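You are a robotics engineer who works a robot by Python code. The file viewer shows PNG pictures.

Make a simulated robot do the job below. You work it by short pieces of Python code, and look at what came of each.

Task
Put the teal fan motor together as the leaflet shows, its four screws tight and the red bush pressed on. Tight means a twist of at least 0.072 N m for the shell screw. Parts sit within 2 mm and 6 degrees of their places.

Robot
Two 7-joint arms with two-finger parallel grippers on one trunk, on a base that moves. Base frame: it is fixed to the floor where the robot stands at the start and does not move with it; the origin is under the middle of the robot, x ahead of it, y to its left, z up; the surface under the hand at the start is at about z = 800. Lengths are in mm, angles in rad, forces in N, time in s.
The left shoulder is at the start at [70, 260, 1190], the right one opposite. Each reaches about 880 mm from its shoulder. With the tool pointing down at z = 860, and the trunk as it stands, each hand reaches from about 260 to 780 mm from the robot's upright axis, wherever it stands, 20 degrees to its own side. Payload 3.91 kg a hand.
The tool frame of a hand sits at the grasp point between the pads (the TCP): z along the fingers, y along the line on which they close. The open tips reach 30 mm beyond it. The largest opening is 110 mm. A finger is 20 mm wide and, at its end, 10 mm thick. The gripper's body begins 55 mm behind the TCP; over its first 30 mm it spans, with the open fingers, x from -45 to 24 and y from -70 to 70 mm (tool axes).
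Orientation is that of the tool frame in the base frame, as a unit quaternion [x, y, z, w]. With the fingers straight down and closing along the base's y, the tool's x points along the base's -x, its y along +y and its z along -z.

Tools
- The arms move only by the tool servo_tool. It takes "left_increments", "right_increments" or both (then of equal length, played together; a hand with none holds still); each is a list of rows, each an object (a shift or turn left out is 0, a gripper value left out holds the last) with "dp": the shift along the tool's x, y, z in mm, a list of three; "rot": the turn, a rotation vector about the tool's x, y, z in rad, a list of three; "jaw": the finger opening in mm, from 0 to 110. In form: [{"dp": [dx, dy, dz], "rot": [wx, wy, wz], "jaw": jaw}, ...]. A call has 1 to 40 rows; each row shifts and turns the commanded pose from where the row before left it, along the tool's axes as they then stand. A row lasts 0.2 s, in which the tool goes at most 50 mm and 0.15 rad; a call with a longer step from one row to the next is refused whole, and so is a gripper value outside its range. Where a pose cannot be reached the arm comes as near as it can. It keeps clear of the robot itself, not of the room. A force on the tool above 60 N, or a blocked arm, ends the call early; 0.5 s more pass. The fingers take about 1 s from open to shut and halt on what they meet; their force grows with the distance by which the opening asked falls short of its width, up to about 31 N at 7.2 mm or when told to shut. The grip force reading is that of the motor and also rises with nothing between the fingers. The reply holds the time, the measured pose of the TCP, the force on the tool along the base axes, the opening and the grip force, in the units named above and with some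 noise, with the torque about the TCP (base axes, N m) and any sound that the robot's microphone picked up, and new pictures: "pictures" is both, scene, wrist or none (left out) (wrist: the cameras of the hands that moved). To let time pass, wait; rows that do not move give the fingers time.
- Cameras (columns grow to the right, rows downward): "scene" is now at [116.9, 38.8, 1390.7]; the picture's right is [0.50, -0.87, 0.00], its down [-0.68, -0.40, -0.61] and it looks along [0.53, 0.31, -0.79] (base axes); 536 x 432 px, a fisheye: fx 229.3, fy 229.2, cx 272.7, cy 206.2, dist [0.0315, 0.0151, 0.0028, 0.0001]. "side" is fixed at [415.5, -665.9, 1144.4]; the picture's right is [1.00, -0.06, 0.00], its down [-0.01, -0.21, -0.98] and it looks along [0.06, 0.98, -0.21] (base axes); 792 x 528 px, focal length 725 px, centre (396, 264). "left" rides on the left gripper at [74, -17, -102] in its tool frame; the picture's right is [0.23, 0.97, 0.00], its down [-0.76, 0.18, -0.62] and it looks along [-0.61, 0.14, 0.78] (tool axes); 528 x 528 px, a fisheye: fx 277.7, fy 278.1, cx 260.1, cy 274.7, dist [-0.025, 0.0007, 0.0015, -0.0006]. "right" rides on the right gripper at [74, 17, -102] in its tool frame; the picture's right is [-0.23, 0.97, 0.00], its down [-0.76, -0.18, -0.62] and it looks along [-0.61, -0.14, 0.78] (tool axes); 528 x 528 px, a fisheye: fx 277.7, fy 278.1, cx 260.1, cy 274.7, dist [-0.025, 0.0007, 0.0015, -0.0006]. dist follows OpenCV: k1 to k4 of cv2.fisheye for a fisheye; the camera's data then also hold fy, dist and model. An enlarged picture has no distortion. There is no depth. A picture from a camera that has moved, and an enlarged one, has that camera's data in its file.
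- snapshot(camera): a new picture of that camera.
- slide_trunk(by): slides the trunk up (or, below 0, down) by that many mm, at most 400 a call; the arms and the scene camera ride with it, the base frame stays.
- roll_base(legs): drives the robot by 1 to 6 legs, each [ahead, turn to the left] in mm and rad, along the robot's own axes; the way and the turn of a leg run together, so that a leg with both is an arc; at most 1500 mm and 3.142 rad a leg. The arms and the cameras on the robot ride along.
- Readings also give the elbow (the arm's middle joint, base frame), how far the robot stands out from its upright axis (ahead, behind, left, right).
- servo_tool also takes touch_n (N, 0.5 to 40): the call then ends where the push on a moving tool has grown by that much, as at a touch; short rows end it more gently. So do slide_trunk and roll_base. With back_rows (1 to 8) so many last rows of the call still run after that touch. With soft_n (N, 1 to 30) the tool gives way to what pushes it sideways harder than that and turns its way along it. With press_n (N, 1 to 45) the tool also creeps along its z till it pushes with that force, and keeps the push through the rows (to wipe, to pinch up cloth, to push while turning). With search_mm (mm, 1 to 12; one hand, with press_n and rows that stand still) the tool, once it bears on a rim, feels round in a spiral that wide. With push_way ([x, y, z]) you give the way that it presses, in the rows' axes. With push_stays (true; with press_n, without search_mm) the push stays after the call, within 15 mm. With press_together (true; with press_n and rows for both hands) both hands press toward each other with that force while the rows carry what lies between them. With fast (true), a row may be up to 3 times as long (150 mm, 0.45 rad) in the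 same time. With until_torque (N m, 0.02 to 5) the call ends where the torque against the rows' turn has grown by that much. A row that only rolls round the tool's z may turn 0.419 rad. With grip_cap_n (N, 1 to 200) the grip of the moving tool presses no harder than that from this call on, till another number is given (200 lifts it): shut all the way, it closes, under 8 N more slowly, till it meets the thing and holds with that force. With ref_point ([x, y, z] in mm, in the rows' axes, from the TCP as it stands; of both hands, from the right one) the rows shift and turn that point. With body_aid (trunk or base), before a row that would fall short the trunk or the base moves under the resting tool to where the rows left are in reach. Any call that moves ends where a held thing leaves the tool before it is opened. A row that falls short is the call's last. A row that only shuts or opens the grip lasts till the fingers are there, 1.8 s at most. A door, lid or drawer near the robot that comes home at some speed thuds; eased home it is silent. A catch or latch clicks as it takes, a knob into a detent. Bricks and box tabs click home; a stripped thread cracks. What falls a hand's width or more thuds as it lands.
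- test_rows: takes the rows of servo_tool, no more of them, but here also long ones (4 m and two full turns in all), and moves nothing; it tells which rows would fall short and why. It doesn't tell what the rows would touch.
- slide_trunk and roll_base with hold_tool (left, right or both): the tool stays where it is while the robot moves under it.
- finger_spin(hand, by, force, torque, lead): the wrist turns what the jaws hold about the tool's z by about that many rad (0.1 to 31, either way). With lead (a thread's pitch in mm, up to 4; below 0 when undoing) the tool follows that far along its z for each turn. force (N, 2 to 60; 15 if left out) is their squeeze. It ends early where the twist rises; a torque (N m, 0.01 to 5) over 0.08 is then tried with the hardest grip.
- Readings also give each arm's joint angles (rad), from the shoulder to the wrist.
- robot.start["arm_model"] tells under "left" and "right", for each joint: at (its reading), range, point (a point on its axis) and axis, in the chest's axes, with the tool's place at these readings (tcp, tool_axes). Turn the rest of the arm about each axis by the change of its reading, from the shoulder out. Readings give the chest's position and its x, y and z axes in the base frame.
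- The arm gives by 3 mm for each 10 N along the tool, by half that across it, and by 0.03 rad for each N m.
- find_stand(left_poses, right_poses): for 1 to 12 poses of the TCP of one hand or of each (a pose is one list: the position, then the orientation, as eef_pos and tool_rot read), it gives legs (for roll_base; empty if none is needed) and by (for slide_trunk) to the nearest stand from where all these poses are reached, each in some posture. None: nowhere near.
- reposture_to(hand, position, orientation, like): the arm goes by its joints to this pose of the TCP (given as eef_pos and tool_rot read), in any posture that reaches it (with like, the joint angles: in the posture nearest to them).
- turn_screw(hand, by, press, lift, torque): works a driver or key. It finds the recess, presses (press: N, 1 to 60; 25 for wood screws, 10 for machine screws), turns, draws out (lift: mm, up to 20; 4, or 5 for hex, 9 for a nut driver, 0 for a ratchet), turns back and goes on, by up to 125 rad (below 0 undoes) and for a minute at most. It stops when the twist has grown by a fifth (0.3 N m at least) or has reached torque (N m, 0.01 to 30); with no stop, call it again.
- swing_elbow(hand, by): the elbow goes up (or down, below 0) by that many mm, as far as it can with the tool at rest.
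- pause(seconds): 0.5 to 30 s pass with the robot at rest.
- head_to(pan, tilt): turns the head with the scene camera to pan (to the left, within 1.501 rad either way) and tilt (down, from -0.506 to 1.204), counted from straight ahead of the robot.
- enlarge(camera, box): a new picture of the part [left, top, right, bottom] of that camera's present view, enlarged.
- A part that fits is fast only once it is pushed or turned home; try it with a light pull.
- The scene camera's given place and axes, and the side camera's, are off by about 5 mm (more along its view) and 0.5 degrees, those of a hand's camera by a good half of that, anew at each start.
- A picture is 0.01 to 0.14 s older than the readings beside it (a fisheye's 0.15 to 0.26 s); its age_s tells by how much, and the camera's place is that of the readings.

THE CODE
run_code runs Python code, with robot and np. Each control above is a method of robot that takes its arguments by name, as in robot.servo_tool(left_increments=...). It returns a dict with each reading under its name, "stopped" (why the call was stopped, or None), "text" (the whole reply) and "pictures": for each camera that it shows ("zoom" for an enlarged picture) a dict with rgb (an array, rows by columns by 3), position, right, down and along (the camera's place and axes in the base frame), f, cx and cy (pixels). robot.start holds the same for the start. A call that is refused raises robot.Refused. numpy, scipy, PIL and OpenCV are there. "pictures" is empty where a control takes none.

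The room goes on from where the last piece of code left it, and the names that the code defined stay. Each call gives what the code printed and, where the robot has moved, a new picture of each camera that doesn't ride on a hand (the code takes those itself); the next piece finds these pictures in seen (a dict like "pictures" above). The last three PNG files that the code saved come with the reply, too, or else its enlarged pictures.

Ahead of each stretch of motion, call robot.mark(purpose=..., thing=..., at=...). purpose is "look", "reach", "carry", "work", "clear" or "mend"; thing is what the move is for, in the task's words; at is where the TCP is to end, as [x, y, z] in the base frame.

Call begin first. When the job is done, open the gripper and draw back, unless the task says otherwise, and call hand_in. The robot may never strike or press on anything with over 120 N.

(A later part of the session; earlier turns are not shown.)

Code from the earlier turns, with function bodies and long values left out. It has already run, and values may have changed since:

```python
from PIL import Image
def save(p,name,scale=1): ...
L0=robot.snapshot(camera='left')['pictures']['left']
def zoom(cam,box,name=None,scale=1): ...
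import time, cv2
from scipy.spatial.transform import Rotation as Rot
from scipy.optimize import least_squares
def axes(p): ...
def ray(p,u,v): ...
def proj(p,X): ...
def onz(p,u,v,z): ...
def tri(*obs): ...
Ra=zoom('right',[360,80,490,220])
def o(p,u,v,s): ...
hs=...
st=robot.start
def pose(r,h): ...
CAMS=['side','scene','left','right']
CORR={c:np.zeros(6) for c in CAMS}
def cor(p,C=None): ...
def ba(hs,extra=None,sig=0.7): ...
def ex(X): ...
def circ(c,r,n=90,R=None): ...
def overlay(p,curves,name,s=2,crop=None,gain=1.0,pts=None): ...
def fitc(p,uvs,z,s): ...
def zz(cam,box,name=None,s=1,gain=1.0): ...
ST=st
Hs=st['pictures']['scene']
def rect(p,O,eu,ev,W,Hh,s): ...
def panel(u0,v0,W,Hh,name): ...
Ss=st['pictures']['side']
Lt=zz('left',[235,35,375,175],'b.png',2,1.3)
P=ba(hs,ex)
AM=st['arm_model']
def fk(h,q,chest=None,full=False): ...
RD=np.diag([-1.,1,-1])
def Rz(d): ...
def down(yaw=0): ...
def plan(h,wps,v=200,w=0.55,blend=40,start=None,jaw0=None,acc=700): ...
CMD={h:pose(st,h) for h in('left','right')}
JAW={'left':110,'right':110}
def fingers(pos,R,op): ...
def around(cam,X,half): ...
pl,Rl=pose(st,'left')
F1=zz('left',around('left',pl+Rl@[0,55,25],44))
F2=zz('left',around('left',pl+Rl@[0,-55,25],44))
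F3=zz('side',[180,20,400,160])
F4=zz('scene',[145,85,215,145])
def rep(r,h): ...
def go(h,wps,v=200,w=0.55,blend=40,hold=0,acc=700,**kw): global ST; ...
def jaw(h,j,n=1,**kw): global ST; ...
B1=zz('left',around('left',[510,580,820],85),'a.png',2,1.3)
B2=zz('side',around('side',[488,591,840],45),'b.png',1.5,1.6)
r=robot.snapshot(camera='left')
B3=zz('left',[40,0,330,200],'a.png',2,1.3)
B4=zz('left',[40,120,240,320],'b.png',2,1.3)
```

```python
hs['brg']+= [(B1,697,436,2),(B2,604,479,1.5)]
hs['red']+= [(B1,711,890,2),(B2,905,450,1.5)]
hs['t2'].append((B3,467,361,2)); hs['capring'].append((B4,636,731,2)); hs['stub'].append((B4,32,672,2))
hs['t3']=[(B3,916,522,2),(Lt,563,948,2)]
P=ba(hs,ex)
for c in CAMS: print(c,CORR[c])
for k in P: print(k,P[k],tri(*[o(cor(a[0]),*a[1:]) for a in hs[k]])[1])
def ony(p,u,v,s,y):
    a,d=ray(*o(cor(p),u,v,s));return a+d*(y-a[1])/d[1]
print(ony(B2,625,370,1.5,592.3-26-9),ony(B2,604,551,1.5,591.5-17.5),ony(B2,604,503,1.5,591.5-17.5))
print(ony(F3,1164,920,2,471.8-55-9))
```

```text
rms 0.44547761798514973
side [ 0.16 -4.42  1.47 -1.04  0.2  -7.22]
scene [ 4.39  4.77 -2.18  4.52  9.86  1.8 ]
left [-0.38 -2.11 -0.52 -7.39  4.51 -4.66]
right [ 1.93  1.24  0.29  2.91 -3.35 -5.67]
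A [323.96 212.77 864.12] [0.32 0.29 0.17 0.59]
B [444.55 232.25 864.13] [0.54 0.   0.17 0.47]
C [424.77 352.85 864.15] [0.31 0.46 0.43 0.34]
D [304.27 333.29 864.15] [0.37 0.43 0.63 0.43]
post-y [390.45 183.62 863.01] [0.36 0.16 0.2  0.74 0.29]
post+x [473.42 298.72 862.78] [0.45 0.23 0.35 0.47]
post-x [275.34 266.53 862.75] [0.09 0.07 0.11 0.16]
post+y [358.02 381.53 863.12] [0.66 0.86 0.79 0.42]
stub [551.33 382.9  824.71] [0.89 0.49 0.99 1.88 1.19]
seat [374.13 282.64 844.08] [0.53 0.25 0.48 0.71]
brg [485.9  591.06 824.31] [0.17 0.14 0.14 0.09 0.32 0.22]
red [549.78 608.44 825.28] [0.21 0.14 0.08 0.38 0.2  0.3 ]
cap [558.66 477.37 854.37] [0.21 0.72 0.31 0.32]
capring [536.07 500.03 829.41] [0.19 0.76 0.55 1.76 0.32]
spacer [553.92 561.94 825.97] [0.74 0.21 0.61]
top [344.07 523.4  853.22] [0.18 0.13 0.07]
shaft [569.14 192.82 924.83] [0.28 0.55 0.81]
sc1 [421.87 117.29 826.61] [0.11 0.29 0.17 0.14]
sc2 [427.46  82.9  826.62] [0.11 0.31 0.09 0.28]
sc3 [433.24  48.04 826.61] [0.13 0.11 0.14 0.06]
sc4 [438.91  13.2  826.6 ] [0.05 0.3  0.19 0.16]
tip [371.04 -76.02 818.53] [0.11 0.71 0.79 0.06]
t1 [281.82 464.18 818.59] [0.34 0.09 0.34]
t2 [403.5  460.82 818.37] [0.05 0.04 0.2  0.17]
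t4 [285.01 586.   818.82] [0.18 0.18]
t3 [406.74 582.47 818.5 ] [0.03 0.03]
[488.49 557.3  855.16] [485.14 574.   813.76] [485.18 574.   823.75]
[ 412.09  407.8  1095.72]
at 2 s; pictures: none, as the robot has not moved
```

```python
ST1=ST
TP=[] # (pic,u,v,s,pose,op,sx,sy,kind)
pA=pose(st,'left');pB=pose(ST1,'left')
TP+=[(F1,420,286,1.5,pA,110,1,1,'c'),(F1,301,497,1.5,pA,110,-1,1,'c'),(F2,426,278,1.5,pA,110,1,-1,'c'),(F2,426,530,1.5,pA,110,-1,-1,'c'),
(B1,438,447,2,pB,52,1,-1,'c'),(B1,994,567,2,pB,52,1,1,'c'),(B1,928,737,2,pB,52,-1,1,'c'),(F4,405,719,2,pA,110,1,1,'c'),(F4,482,675,2,pA,110,-1,1,'c'),
(B2,625,370,1.5,pB,52,0,-1,'o'),(F3,1164,920,2,pA,110,0,-1,'o')]
FG=np.array([9.7,1.5,28.5])
def ba(hs,extra=None,sig=0.7):
    global FG
    names=list(hs); X0=np.array([tri(*[o(cor(a[0]),*a[1:]) for a in hs[k]])[0] for k in names])
    pri={'side':[5,7,5,9,9,9],'scene':[5,5,5,9,9,9],'left':[3,3,3,5,5,5],'right':[3,3,3,5,5,5]}
    def f(x):
        C={c:x[6*i:6*i+6] for i,c in enumerate(CAMS)}; g=x[24:27];X=x[27:].reshape(-1,3); r=[]; cache={}
        def cq(p):
            if id(p) not in cache: cache[id(p)]=cor(p,C)
            return cache[id(p)]
        for c in CAMS: r+=list(C[c]/pri[c])
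        r+=list((g-[9.7,1.5,29])/[.5,1,1.5])
        for (p,u,v,s,(pp,RR),op,sx,sy,kind) in TP:
            Xt=pp+RR@[sx*g[0],sy*(op/2+(g[1] if kind=='c' else 9)),g[2]];q,u,v=o(cq(p),u,v,s)
            r+=list((proj(q,Xt)[0]-[u,v])/1.5)
        for k,Xk in zip(names,X):
            for a in hs[k]:
                q,u,v=o(cq(a[0]),*a[1:]); r+=list((proj(q,Xk)[0]-[u,v])/sig)
        if extra: r+=list(extra(dict(zip(names,X))))
        return np.array(r)
    s=least_squares(f,np.r_[np.concatenate([CORR[c] for c in CAMS]),FG,X0.ravel()],loss='soft_l1')
    for i,c in enumerate(CAMS): CORR[c]=s.x[6*i:6*i+6]
    FG=s.x[24:27];print('rms',np.sqrt(np.mean(s.fun[27:]**2))*sig,'FG',FG,'tp',s.fun[27:27+2*len(TP)]*1.5)
    return dict(zip(names,s.x[27:].reshape(-1,3)))
P=ba(hs,ex)
for c in CAMS: print(c,CORR[c])
for k in P: print(k,P[k])
print(ony(B2,625,370,1.5,592.3-26-9),ony(B2,604,551,1.5,591.5-17.5),ony(B2,604,503,1.5,591.5-17.5))
```

```text
rms 0.4872920246872621 FG [ 9.85  1.2  28.1 ] tp [ 0.79 -1.53  1.25  1.36  0.49 -0.8   0.42 -0.63 -4.13  2.62 -1.87  2.38 -1.88 -1.07  2.03  0.83 -0.01 -0.22  1.68 -1.19  0.3   0.49]
side [ 1.36 -2.87 -0.03 -0.83  0.71 -7.4 ]
scene [ 6.83  5.35 -3.41  5.59 11.65  2.08]
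left [-1.29 -0.91  0.65 -7.38  3.82 -4.85]
right [ 0.44  2.24  1.59  2.41 -2.84 -5.71]
A [325.22 213.93 862.99]
B [445.75 233.36 862.99]
C [426.01 353.96 863.02]
D [305.56 334.46 863.02]
post-y [391.68 184.78 861.86]
post+x [474.62 299.85 861.59]
post-x [276.63 267.69 861.66]
post+y [359.29 382.66 862.01]
stub [552.48 383.99 823.52]
seat [375.37 283.78 842.96]
brg [487.1  592.32 823.12]
red [551.01 609.72 824.04]
cap [559.89 478.61 853.13]
capring [537.24 501.22 828.21]
spacer [555.21 563.25 824.67]
top [345.31 524.59 852.12]
shaft [570.3  193.89 923.56]
sc1 [423.05 118.5  825.43]
sc2 [428.63  84.12 825.43]
sc3 [434.41  49.28 825.43]
sc4 [440.07  14.45 825.41]
tip [372.21 -74.71 817.36]
t1 [283.05 465.35 817.58]
t2 [404.63 462.   817.26]
t4 [286.23 587.03 818.08]
t3 [407.81 583.61 817.72]
[489.67 557.3  854.26] [486.31 574.   812.92] [486.35 574.   822.9 ]
at 2 s; pictures: none, as the robot has not moved
```

```python
_go=go
def go(h,wps,**kw):
    CMD[h]=(pose(ST,h)[0],CMD[h][1])
    return _go(h,wps,**kw)
r=go('left',[([487.1,592.3,844.5],None,None)],v=90)
B5=zz('side',around('side',[488,591,830],44),'b.png',1.5,1.6)
B6=zz('left',around('left',[488,591,823],70),'a.png',1.5,1.3)
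```

```text
left t 3.1 stop None pos [487.  593.6 844.5] err [-0.1  1.3  0. ] rerr [0. 0. 0.] F [0.0, -0.3, 0.5] M [-0.02, 0.01, -0.02] op 51.9 0.1
   q [-1.129, 2.244, 0.258, 1.421, -0.644, 0.387, 2.101] elbow [304.3, 552.4, 1266.5] chest [0.0, 0.6, 1191.1]
   >> left joints allow a turn about the tool's z of: [5.411, -0.873]
at 3 s; pictures: scene, side, b.png, a.png
```

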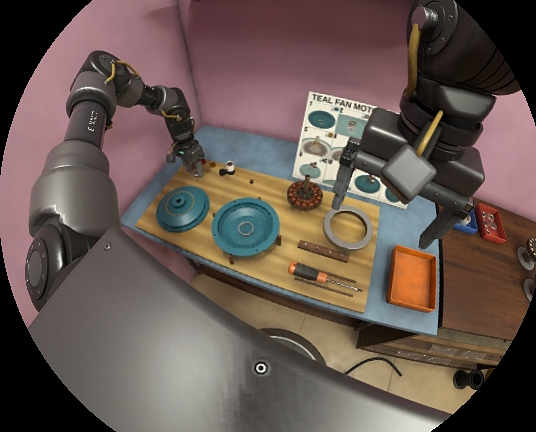

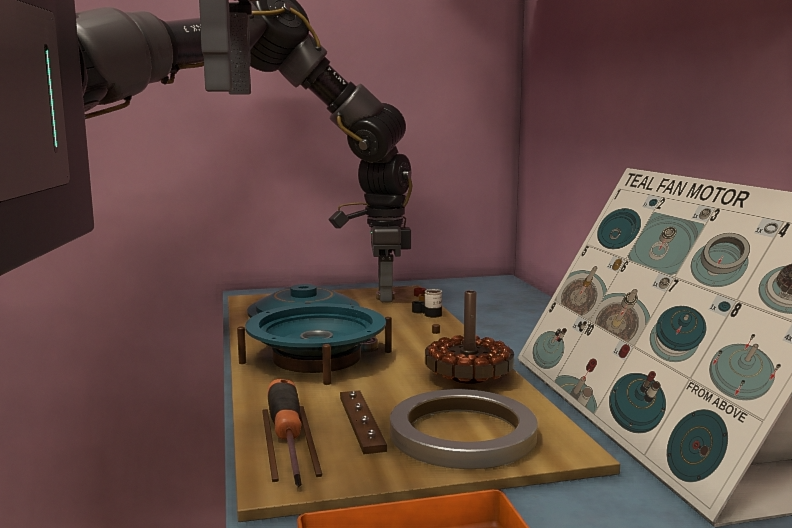

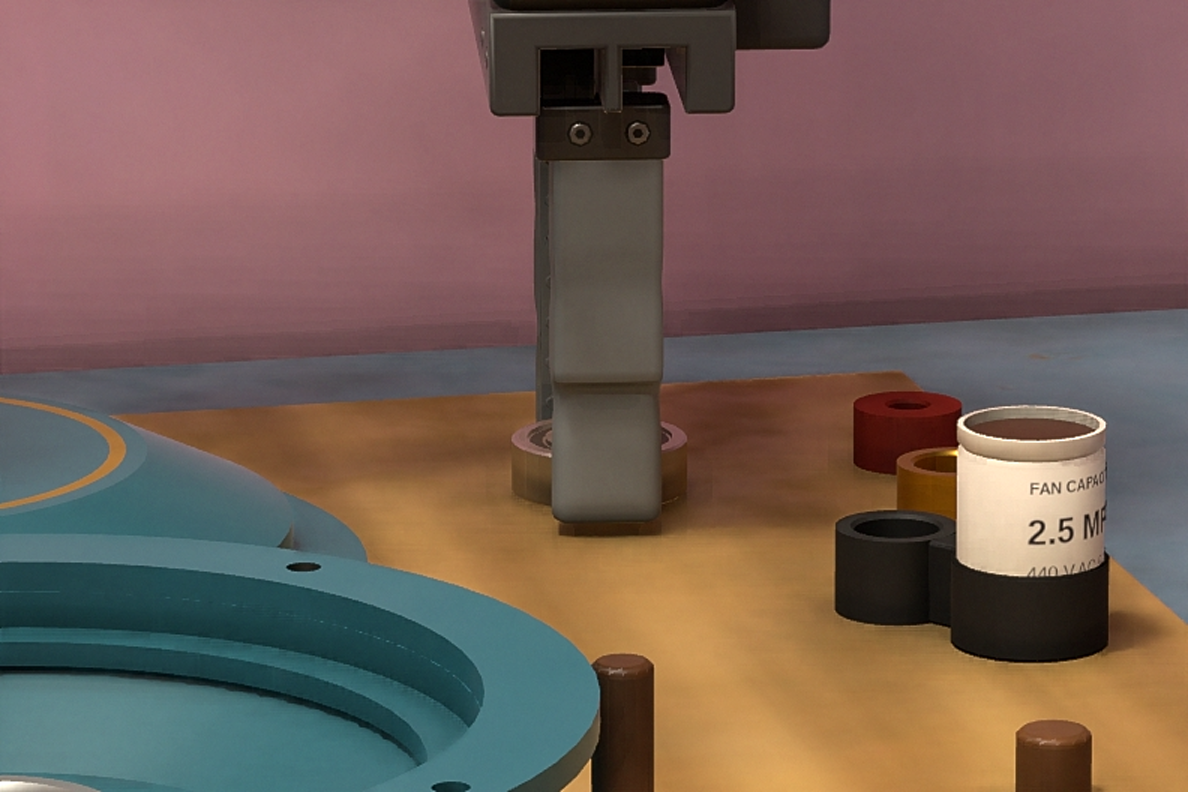

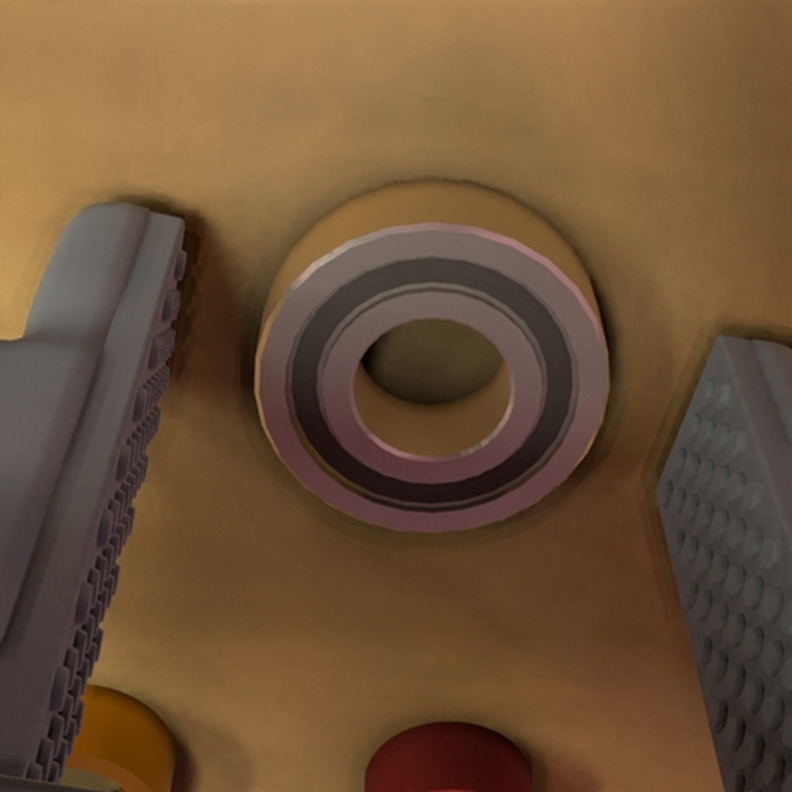

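```python
jaw('left',0)
robot.mark(purpose='carry',thing='lower bearing',at=[375.4,283.8,871])
r=go('left',[([487,593,935],None,None),([375.4,283.8,935],None,None),([375.4,283.8,892],None,None)],v=210,blend=55)
C1=zz('left',around('left',[375.4,283.8,852],60),'a.png',2,1.3)
C2=zz('side',around('side',[375.4,283.8,860],44),'b.png',1.5,1.6)
C3=zz('left',[60,0,460,400],'c.png',2,1.3)
```

```text
left t 4.1 stop None pos [486.8 593.6 844.1] err [-0.3  1.3 -0.4] rerr [0. 0. 0.] F [-0.1, -1.0, 0.7] M [0.02, -0.01, -0.01] op 33.5 30.8
   q [-1.131, 2.243, 0.258, 1.421, -0.642, 0.389, 2.101] elbow [304.3, 552.4, 1266.5] chest [-0.1, 0.3, 1191.1]
   >> left joints allow a turn about the tool's z of: [5.411, -0.873]
left t 7.6 stop None pos [383.  311.2 933.1] err [ 7.6 27.4 41.1] rerr [0. 0. 0.] F [0.4, -0.2, 0.1] M [-0.03, -0.01, 0.01] op 33.5 30.8
   q [-0.871, 2.559, 0.452, 2.37, -0.714, -0.007, 3.019] elbow [335.7, 456.1, 1379.0] chest [0.1, 0.2, 1191.1]
   >> left hand out of reach, approached as far as the arm can: row 11 (row 11: joint 2, 7 at its end (1 is at the shoulder); short by 24.0 mm and 0.0 rad)
   >> left joints allow a turn about the tool's z of: [5.934, 0.0]
at 8 s; pictures: scene, side, a.png, b.png, c.png
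```

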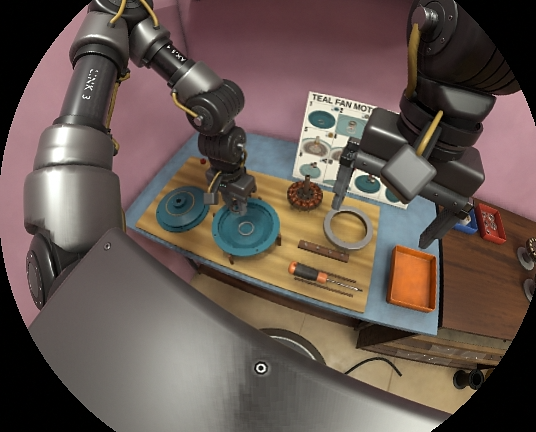

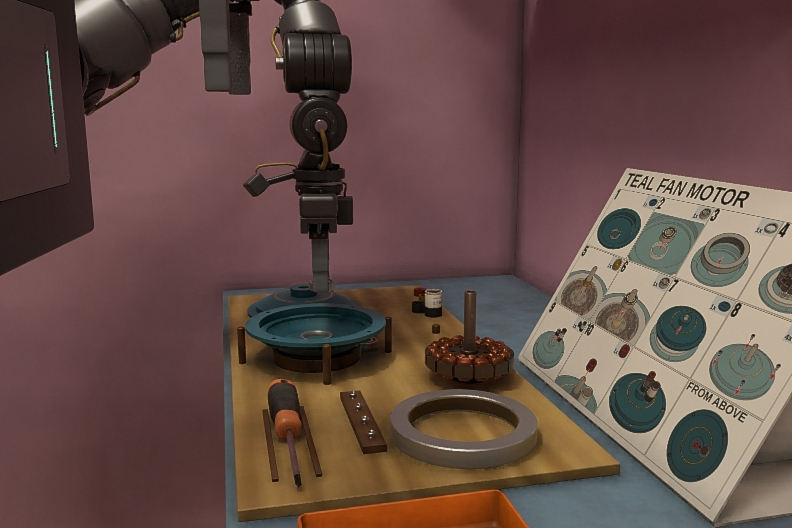

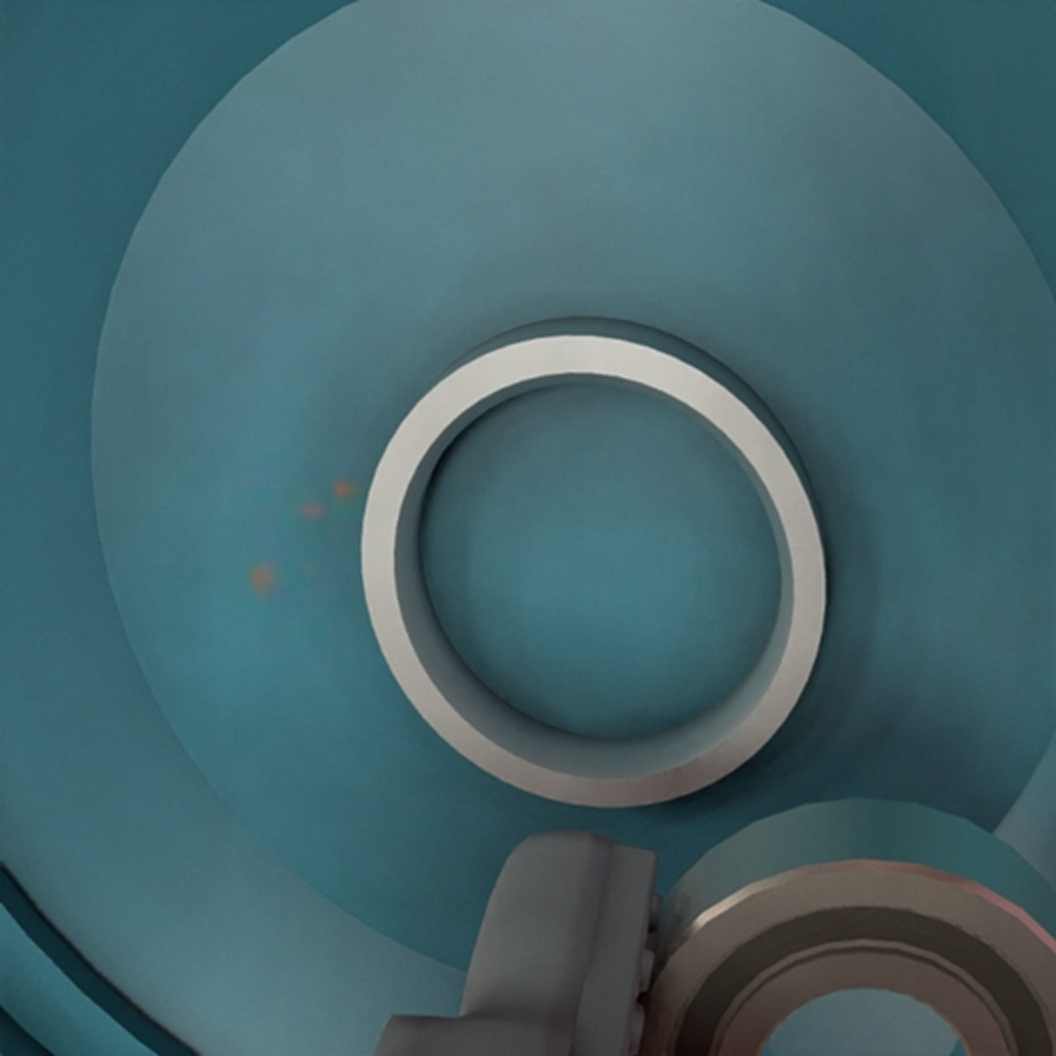

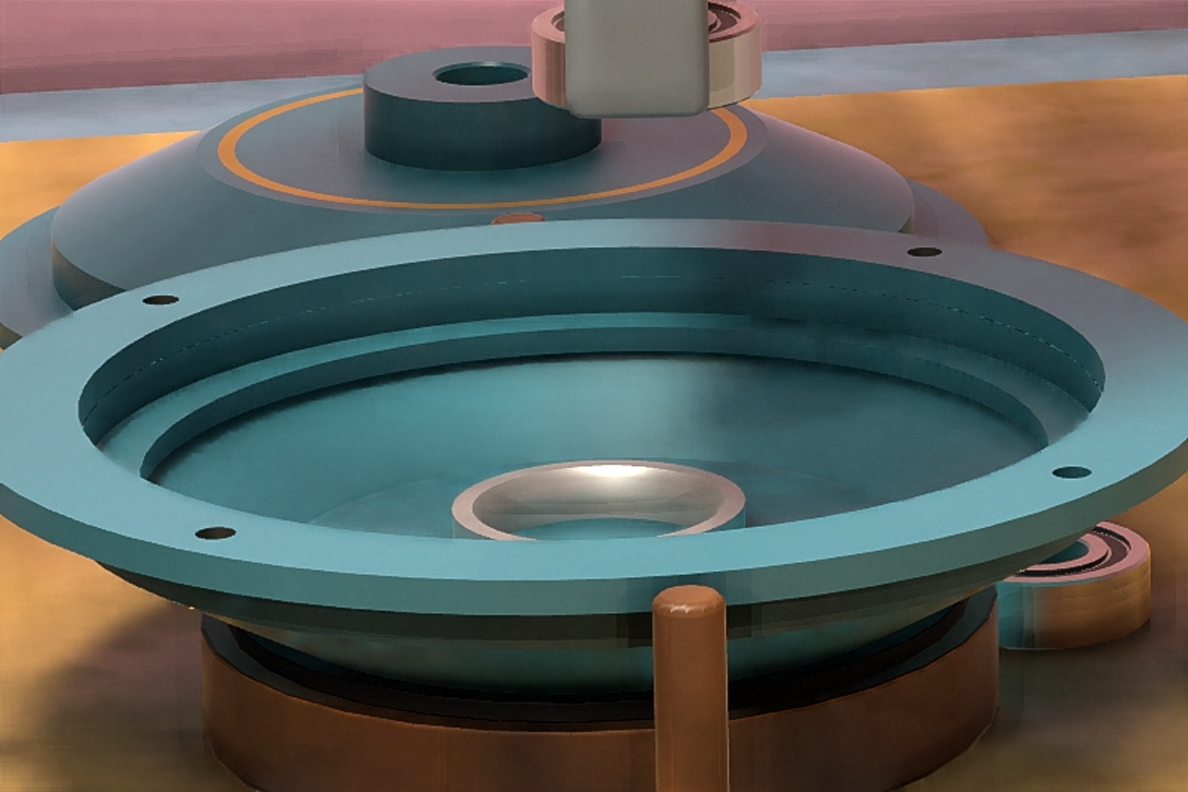

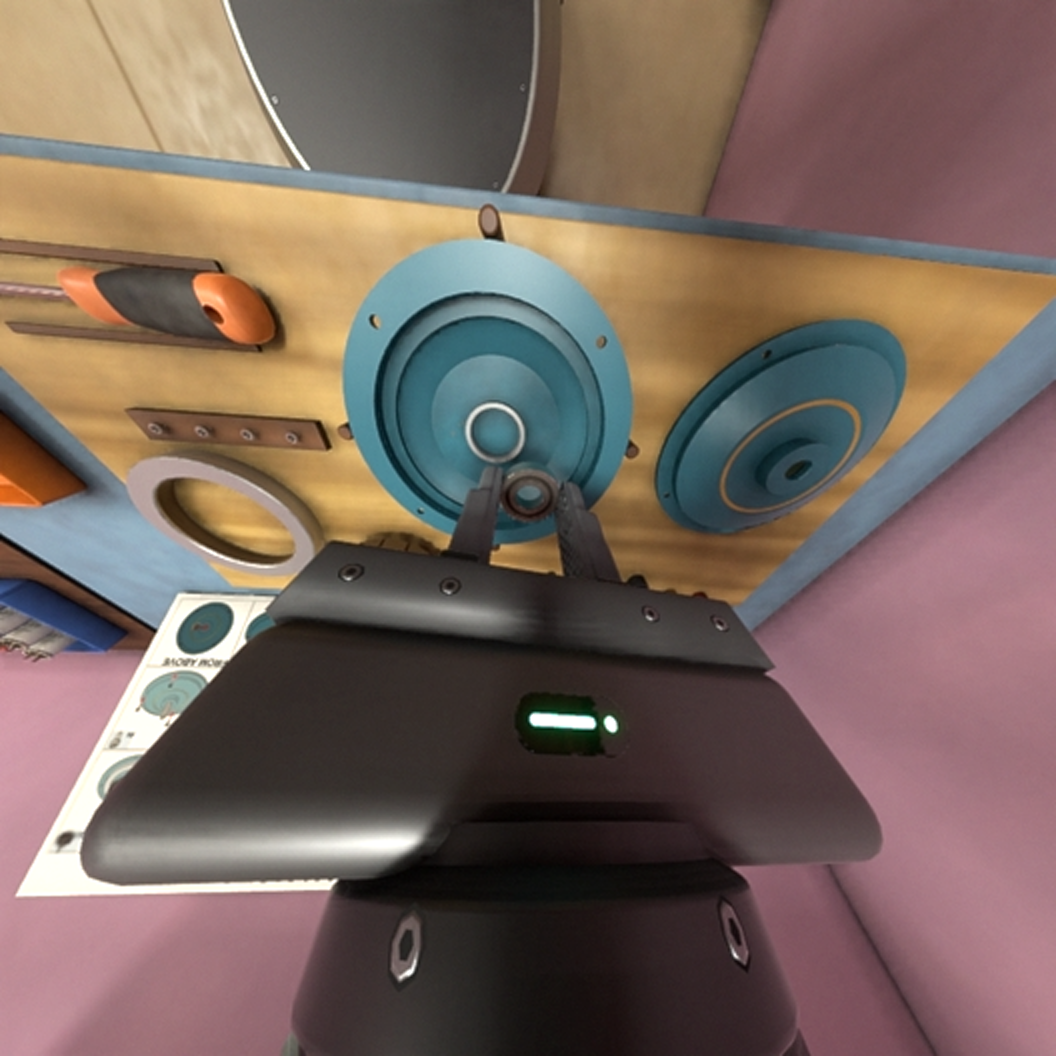

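```python
q=np.array(ST['left_joint angles']);p,R,pts=fk('left',q,full=True);print(p,pose(ST,'left')[0]);print(pts)
LIM=np.array(AM['left']['range'])
def ik(h,pos,R,q0,chest=None,wm=0.0,wq=0.02):
    mid=LIM.mean(1);hw=(LIM[:,1]-LIM[:,0])/2
    def f(q):
        p,Rr=fk(h,q,chest)
        return np.r_[(p-pos),Rot.from_matrix(Rr@R.T).as_rotvec()*300,wq*(q-q0),wm*((q-mid)/hw)**4]
    s=least_squares(f,np.clip(q0,LIM[:,0]+1e-3,LIM[:,1]-1e-3),bounds=(LIM[:,0],LIM[:,1]),max_nfev=150)
    return s.x,np.linalg.norm(s.fun[:6])
def marg(q): return np.minimum(q-LIM[:,0],LIM[:,1]-q)
for dz in (0,80,150):
  ch=np.array([0,0.4,1191.1+dz])
  for nm,pos,yaw in [('seat',[375,284,870],-90),('seat hi',[375,284,990],-90),('spacer',[555,563,843],-60),('red',[551,610,843],-60),('ring',[536,29,845],-90),('stator',[570,194,920],-90),('top',[345,524,870],-90),('scrD drv',[306,334,1040],-90),('scrA drv',[325,214,1040],-90)]:
    qq,e=ik('left',np.array(pos,float),down(yaw),q-np.array([0,.3,0,.3,0,0,1.5]),ch,wm=1.0)
    print(dz,nm,qq,'e %.1f'%e,'marg %.2f'%marg(qq).min(),fk('left',qq,ch,True)[2][3])
```

```text
[382.64 310.85 934.64] [383.  311.2 933.1]
[[  69.9   187.7  1191.2 ]
 [  69.89  260.1  1191.2 ]
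 [ 142.46  322.5  1252.26]
 [ 335.31  456.93 1378.24]
 [ 383.34  310.2  1202.24]
 [ 382.73  310.35 1124.64]
 [ 382.67  310.5  1069.64]]
0 seat [-1.15  2.57  0.61  2.34 -0.8  -0.19  1.51] e 0.3 marg 0.00 [ 378.93  451.45 1301.05]
0 seat hi [-0.87  2.45  0.83  2.44 -1.02  0.16  1.6 ] e 0.0 marg 0.07 [ 318.37  482.93 1372.36]
0 spacer [-1.15  2.53 -0.04  1.35 -0.21  0.53  1.39] e 18.5 marg 0.00 [ 364.55  478.94 1288.58]
0 red [-1.15  2.46 -0.06  1.28 -0.22  0.57  1.31] e 26.7 marg 0.00 [ 349.62  500.36 1281.97]
0 ring [-1.15  2.57  0.89  2.08 -0.69  0.05  1.44] e 206.3 marg 0.00 [ 379.68  446.17 1307.79]
0 stator [-1.15  2.57  0.92  1.86 -0.93  0.19  1.25] e 79.1 marg 0.00 [ 379.67  445.59 1308.75]
0 top [-0.67  2.    0.03  2.07 -0.82 -0.    0.66] e 0.0 marg 0.44 [ 191.91  604.4  1295.38]
0 scrD drv [-0.36  2.57  0.2   2.51 -0.62  0.31  1.38] e 27.0 marg 0.00 [ 212.18  461.06 1480.33]
0 scrA drv [-0.9   2.57  1.19  2.51 -1.11  0.37  1.91] e 22.0 marg 0.00 [ 336.91  442.16 1390.57]
80 seat [-1.15  2.57  0.33  2.27 -0.48 -0.23  1.3 ] e 54.8 marg 0.00 [ 376.73  457.82 1375.83]
80 seat hi [-1.08  2.5   0.73  2.39 -0.93 -0.09  1.55] e 0.0 marg 0.06 [ 359.88  469.57 1398.59]
80 spacer [-1.15  2.46 -0.02  1.49 -0.21  0.33  1.37] e 79.3 marg 0.00 [ 350.56  499.12 1362.33]
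80 red [-1.15  2.39 -0.03  1.42 -0.22  0.37  1.27] e 84.4 marg 0.00 [ 333.7   520.16 1354.83]
80 ring [-1.15  2.57  0.73  2.09 -0.55 -0.01  1.38] e 247.4 marg 0.00 [ 379.45  448.96 1383.86]
80 stator [-1.15  2.57  0.71  1.9  -0.7   0.11  1.25] e 114.6 marg 0.00 [ 379.39  449.31 1383.43]
80 top [-1.04  2.09  0.07  1.96 -0.52 -0.08  0.65] e 0.0 marg 0.11 [ 248.48  588.09 1340.44]
80 scrD drv [-0.68  2.57  0.17  2.51 -0.55 -0.01  1.37] e 26.1 marg 0.00 [ 293.97  461.81 1502.09]
80 scrA drv [-1.15  2.57  1.14  2.51 -1.14  0.09  1.87] e 25.0 marg 0.00 [ 379.05  442.74 1394.68]
150 seat [-1.15  2.57  0.19  2.23 -0.31 -0.23  1.19] e 112.4 marg 0.00 [ 375.11  461.32 1443.88]
150 seat hi [-1.15  2.57  0.49  2.31 -0.66 -0.22  1.42] e 18.9 marg 0.00 [ 378.15  454.09 1448.59]
150 spacer [-1.15  2.4  -0.01  1.57 -0.2   0.22  1.33] e 137.5 marg 0.00 [ 336.78  516.55 1426.19]
150 red [-1.15  2.32 -0.02  1.51 -0.21  0.25  1.24] e 140.4 marg 0.00 [ 318.42  536.8  1418.02]
150 ring [-1.15  2.57  0.62  2.1  -0.45 -0.05  1.33] e 290.5 marg 0.00 [ 378.98  451.24 1451.27]
150 stator [-1.15  2.57  0.57  1.92 -0.54  0.05  1.22] e 156.4 marg 0.00 [ 378.67  452.4  1450.11]
150 top [-1.15  2.11 -0.    1.91 -0.32 -0.11  0.62] e 39.6 marg 0.00 [ 260.22  584.82 1392.11]
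150 scrD drv [-0.95  2.57  0.2   2.51 -0.51 -0.3   1.37] e 8.7 marg 0.00 [ 348.85  461.27 1502.17]
150 scrA drv [-1.15  2.57  0.81  2.51 -0.9  -0.17  1.73] e 39.3 marg 0.00 [ 379.62  447.56 1455.71]
at 8 s; pictures: none, as the robot has not moved
```

```python
AX={h:np.array(AM[h]['axis'])/np.linalg.norm(AM[h]['axis'],axis=1)[:,None] for h in AM};PT={h:np.array(AM[h]['point']) for h in AM}
def rod(a,t):
    K=np.array([[0,-a[2],a[1]],[a[2],0,-a[0]],[-a[1],a[0],0]]);return np.eye(3)+np.sin(t)*K+(1-np.cos(t))*K@K
def stand():
    return (np.array(ST['chest position']),np.array(ST['chest axes']).T)
def mkstand(bx,by,hd,dz): return (np.array([bx,by,1191.1+dz]),Rz(hd))
def fk2(h,q,S=None):
    c,Rc=S or stand();R=Rc.copy();t=c.copy();pts=[];ax=[]
    for i in range(7):
        pts.append(R@PT[h][i]+t);ax.append(R@AX[h][i])
        Ri=rod(AX[h][i],q[i]-AM[h]['at'][i]);t=t+R@(PT[h][i]-Ri@PT[h][i]);R=R@Ri
    return R@AM[h]['tcp']+t,R@np.array(AM[h]['tool_axes']).T,np.array(pts),np.array(ax)
def ik2(h,pos,R,q0,S=None,it=60,center=True):
    q=np.clip(np.array(q0,float),LIM[:,0]+.01,LIM[:,1]-.01)
    for k in range(it):
        p,Rr,pts,ax=fk2(h,q,S);e=np.r_[pos-p,Rot.from_matrix(R@Rr.T).as_rotvec()*300]
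        J=np.vstack([np.cross(ax,p-pts).T,ax.T*300])
        lo=q-LIM[:,0];hi=LIM[:,1]-q;g=np.exp(-lo/.2)-np.exp(-hi/.2)
        W=np.ones(7)
        for _ in range(3):
            Jw=J*W;Jp=(Jw.T@np.linalg.inv(Jw@Jw.T+np.eye(6)*30))*W[:,None];dq=Jp@e
            if center and k<it-8: dq=dq+(np.eye(7)-Jp@J)@(g*W)*.12
            dq*=min(1,.3/max(1e-9,np.abs(dq).max()));bad=(q+dq<LIM[:,0])|(q+dq>LIM[:,1])
            if not bad.any(): break
            W[bad]=0
        q=np.clip(q+dq,LIM[:,0],LIM[:,1])
    p,Rr,pts,ax=fk2(h,q,S)
    return q,np.linalg.norm(np.r_[pos-p,Rot.from_matrix(R@Rr.T).as_rotvec()*300]),pts
def tilted(az,tilt,camup=True):
    # tool comes from azimuth az (deg), leaning 'tilt' from vertical
    u=np.array([np.cos(np.radians(az)),np.sin(np.radians(az)),0]);t=np.radians(tilt)
    z=-u*np.sin(t)-np.array([0,0,1.])*np.cos(t);x=-u*np.cos(t)+np.array([0,0,1.])*np.sin(t)
    if not camup:x=-x
    return np.stack([x,np.cross(z,x),z],1)
qL=np.array([-0.8,2.3,0.4,2.0,-0.7,0.2,1.3]);qR=np.array(ST['right_joint angles'])
Rh=tilted(47,55);hb=np.array([443.3,320.5,820])
jobs=[('left','seat',[375,284,865],down(-70)),('left','hi',[375,284,1000],down(-70)),('left','spacer',[555,563,843],down(-50)),('left','red',[551,610,843],down(-50)),('left','top',[345,524,870],down(-70)),
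('left','dD',[306,334,1040],down(-90)),('left','dA',[325,214,1040],down(-90)),('left','dB',[446,233,1040],down(-90)),('left','hid',hb-Rh[:,2]*24,Rh),
('right','ring',[536,29,845],down(0)),('right','stat',[570,194,920],down(0)),('right','seat',[375,284,880],down(30)),('right','C',[426,354,900],down(30)),('right','drv',[352,50,845],down(99))]
print([j[1] for j in jobs])
for bx,by,hd,dz in [(0,0,0,-100),(0,0,15,-60),(0,0,15,-120),(0,0,15,-180),(0,0,20,-120),(0,0,20,-180),(-50,0,10,-120),(0,-60,20,-140)]:
    S=mkstand(bx,by,hd,dz);out=[]
    for h,nm,pos,R in jobs:
        q,e,pts=ik2(h,np.array(pos,float),R,qL if h=='left' else qR+[0,.3,0,0,.5,0,1.5],S);m=marg(q)
        out.append('%.2f/%d'%(m.min(),m.argmin()+1) if e<1.5 else 'E%.0f'%e)
    print((bx,by,hd,dz),' '.join(out))
```

```text
['seat', 'hi', 'spacer', 'red', 'top', 'dD', 'dA', 'dB', 'hid', 'ring', 'stat', 'seat', 'C', 'drv']
(0, 0, 0, -100) 0.08/4 0.13/4 0.13/1 0.10/1 0.37/4 E52 0.03/4 0.00/2 E76 0.06/7 E90 E163 E203 E248
(0, 0, 15, -60) E56 E28 E110 E122 0.22/2 0.06/2 E111 E163 E185 0.11/7 0.07/2 E66 E101 E172
(0, 0, 15, -120) E36 E32 E69 E79 0.23/2 0.05/2 E104 E166 E160 0.12/7 0.06/2 E63 E96 E174
(0, 0, 15, -180) E36 E46 E70 E79 0.21/2 0.00/2 E103 E180 E144 0.13/7 0.04/3 E62 E101 E267
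(0, 0, 20, -120) E133 E130 E118 E102 0.13/2 0.00/2 E127 E231 E200 0.15/7 0.14/3 E12 E84 E163
(0, 0, 20, -180) E128 E134 E91 E102 0.12/2 E34 E124 E214 E181 0.15/7 0.10/3 E12 E82 E265
(-50, 0, 10, -120) E18 E28 E82 E84 0.24/2 0.05/2 E57 E155 E155 0.02/7 E52 E95 E126 E221
(0, -60, 20, -140) E97 E98 E108 E120 0.15/2 0.02/2 E59 E172 E171 0.19/7 0.00/3 E65 E105 E167
at 8 s; pictures: none, as the robot has not moved
```

```python
rng=np.random.default_rng(0)
def ikm(h,pos,R,q0,S=None,freeyaw=False):
    def f(q):
        p,Rr,_,_=fk2(h,q,S)
        er=np.cross(Rr[:,2],R[:,2])+0 if freeyaw else Rot.from_matrix(Rr@R.T).as_rotvec()
        if freeyaw: er=Rr[:,2]-R[:,2]
        return np.r_[p-pos,er*300,2*np.exp(-(q-LIM[:,0])/.25),2*np.exp(-(LIM[:,1]-q)/.25)]
    s=least_squares(f,np.clip(q0,LIM[:,0]+1e-2,LIM[:,1]-1e-2),bounds=(LIM[:,0],LIM[:,1]),max_nfev=60,xtol=1e-4,ftol=1e-4)
    return s.x,np.linalg.norm(s.fun[:6])
seeds={'Lf':[[-0.8,2.3,0.4,2.0,-0.7,0.2,0]],'Ln':[[1.5,.8,-1.6,2,-.5,.5,0],[1.8,.8,-2,1.5,-.5,.5,0]],'R':[[2.0,.3,-1.4,1.7,-1,.5,0],[1.6,0,-1.5,1.,-1,1,0]]}
def best(br,pos,R,S,fy=True):
    h='right' if br=='R' else 'left';rs=[ikm(h,np.array(pos,float),R,np.array(s,float),S,fy) for s in seeds[br]]
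    q,e=min(rs,key=lambda a:(a[1]>1.5,a[1] if a[1]>1.5 else -marg(a[0]).min()));m=marg(q)
    return q,('%.2f/%d'%(m.min(),m.argmin()+1) if e<1.5 else 'E%.0f'%e)
spots=[('seat',[375,284,865]),('hi',[375,284,1000]),('red',[551,610,843]),('top',[345,524,870]),('dA',[325,214,1040]),('dB',[446,233,1040]),('dC',[426,354,1040]),('dD',[306,334,1040]),('ring',[536,29,845]),('stat',[570,194,920]),('sc',[430,80,852]),('C',[426,354,900])]
print(' '*22,' '.join('%7s'%s[0] for s in spots))
t0=time.time()
for stn in [(0,0,0,0),(0,0,0,-120),(0,0,20,0),(0,0,20,-120)]:
    S=mkstand(*stn)
    for br in seeds:
        print('%18s %3s'%(stn,br),' '.join('%7s'%best(br,pos,RD,S)[1] for nm,pos in spots), best(br,hb-Rh[:,2]*24,Rh,S)[1])
print(time.time()-t0)
```

```text
seat      hi     red     top      dA      dB      dC      dD    ring    stat      sc       C
      (0, 0, 0, 0)  Lf      E3  0.07/4     E27  0.44/4     E22  0.01/2  0.23/2     E27    E206     E79    E148  0.14/1 E75
      (0, 0, 0, 0)  Ln  0.18/4  0.07/4  0.33/5  0.16/5     E16  0.36/4  0.24/5     E30  0.37/2  0.39/5  0.44/5  0.31/5 0.25/3
      (0, 0, 0, 0)   R    E102     E98    E369    E285     E46     E61    E150    E139  0.23/2     E65  0.15/2    E154 E300
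   (0, 0, 0, -120)  Lf  0.07/4  0.16/4  0.14/1  0.36/4  0.06/2  0.00/2  0.14/2  0.02/4    E165     E55    E105  0.23/2 0.02/1
   (0, 0, 0, -120)  Ln  0.07/4  0.16/4  0.17/5     E17  0.06/4  0.34/5  0.17/5  0.01/4  0.38/2  0.35/3  0.45/4  0.25/5 0.21/3
   (0, 0, 0, -120)   R     E99     E90    E366    E287     E30     E63    E147    E121  0.24/2     E66  0.17/2    E151 E271
     (0, 0, 20, 0)  Lf    E103     E58    E130  0.03/1     E83    E116     E39  0.00/2    E339    E227    E260     E72 E182
     (0, 0, 20, 0)  Ln  0.43/5  0.43/4     E22  0.35/5  0.26/4  0.46/5  0.39/3  0.19/4     E24  0.18/2  0.17/2  0.41/5 E22
     (0, 0, 20, 0)   R  0.00/2  0.02/2    E258    E178  0.16/2  0.18/2     E45     E40  0.42/5  0.25/2  0.44/5     E45 E182
  (0, 0, 20, -120)  Lf     E61     E54     E88  0.16/2     E78    E121     E52  0.00/2    E301    E203    E222     E41 E124
  (0, 0, 20, -120)  Ln  0.43/4  0.45/5     E21  0.27/5  0.38/4  0.44/5  0.33/3  0.33/4     E20  0.16/2  0.19/2  0.39/5 E11
  (0, 0, 20, -120)   R  0.01/2  0.01/2    E252    E176  0.21/2  0.15/2     E53     E37  0.42/5  0.23/2  0.47/4     E45 E126
15.327805995941162
at 8 s; pictures: none, as the robot has not moved
```

```python
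for uv in [(770,2),(706,212)]: print('C3 floor/wall',onz(*o(cor(C3),*uv,2),0))
for uv in [(371,2),(357,295)]: print('Ra floor/wall',onz(*o(cor(Ra),*uv,2),0))
for uv in [(683,2),(678,52)]: print('L0 floor/wall',onz(*o(cor(L0),*uv,2),0))
for uv in [(1050,275),(745,615)]: print('table edge',onz(*o(cor(C3),*uv,2),800))
S=mkstand(0,0,0,0)
for nm,pos in spots:
    q,s=best('Ln',pos,RD,S);p,R,pts,_=fk2('left',q,S);print(nm,q,s,'yaw',np.degrees(np.arctan2(-R[1,0],-R[0,0])).round(),'elbow',pts[3])
q,s=best('Ln',hb-Rh[:,2]*24,Rh,S,False);print(q,s,fk2('left',q,S)[2][3])
p=robot.snapshot(camera='right')['pictures']['right'];save(p,'a.png',2)
p=robot.snapshot(camera='left')['pictures']['left'];save(p,'b.png',2)
```

```text
C3 floor/wall [-305.73  652.31    0.  ]
C3 floor/wall [-45.74 705.58   0.  ]
Ra floor/wall [ 50.93 712.08   0.  ]
Ra floor/wall [245.65 746.09   0.  ]
L0 floor/wall [-194.14  678.28    0.  ]
L0 floor/wall [-60.26 698.71   0.  ]
table edge [198.7  632.91 800.  ]
table edge [593.63 745.72 800.  ]
seat [ 1.79  0.72 -2.19  2.33 -1.11 -0.19  0.44] 0.18/4 yaw -151.0 elbow [ 366.76  491.8  1238.24]
hi [ 2.24  0.73 -2.21  2.44 -1.1   0.2   0.43] 0.07/4 yaw -157.0 elbow [ 315.64  493.2  1362.4 ]
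red [ 1.61  0.87 -2.17  0.87 -1.13  0.38 -1.46] 0.33/5 yaw -178.0 elbow [ 334.35  532.19 1184.72]
top [ 1.93  1.43 -2.21  2.05 -1.3  -0.08 -0.73] 0.16/5 yaw -165.0 elbow [ 147.83  631.35 1201.31]
dA [ 2.61  0.27 -2.57  2.51 -0.51  0.28  0.48] E16 yaw -168.0 elbow [ 279.23  346.32 1495.92]
dB [ 2.26  0.54 -2.17  2.16 -1.09  0.37  0.04] 0.36/4 yaw -176.0 elbow [ 341.11  434.01 1391.84]
dC [ 2.36  0.85 -2.28  2.19 -1.23  0.35 -0.62] 0.24/5 yaw 165.0 elbow [ 272.13  529.75 1365.62]
dD [ 2.64  0.82 -2.57  2.51 -0.99  0.37  0.55] E30 yaw -141.0 elbow [ 221.81  524.47 1417.2 ]
ring [ 1.68 -0.03 -2.1   1.41 -1.06  0.19  1.54] 0.37/2 yaw -86.0 elbow [ 446.74  222.31 1217.28]
stat [ 1.87  0.33 -2.17  1.58 -1.07  0.28 -1.35] 0.39/5 yaw 122.0 elbow [ 424.86  358.94 1282.3 ]
sc [ 1.74  0.12 -2.11  1.96 -1.03 -0.03  1.43] 0.44/5 yaw -110.0 elbow [ 445.76  279.51 1240.69]
C [ 1.92  0.89 -2.21  2.14 -1.15 -0.01 -0.02] 0.31/5 yaw -159.0 elbow [ 317.6   538.83 1261.67]
[ 1.64  0.65 -2.57  1.31 -0.53  1.22 -3.  ] E13 [ 382.34  475.51 1188.43]
at 8 s; pictures: a.png, b.png
```

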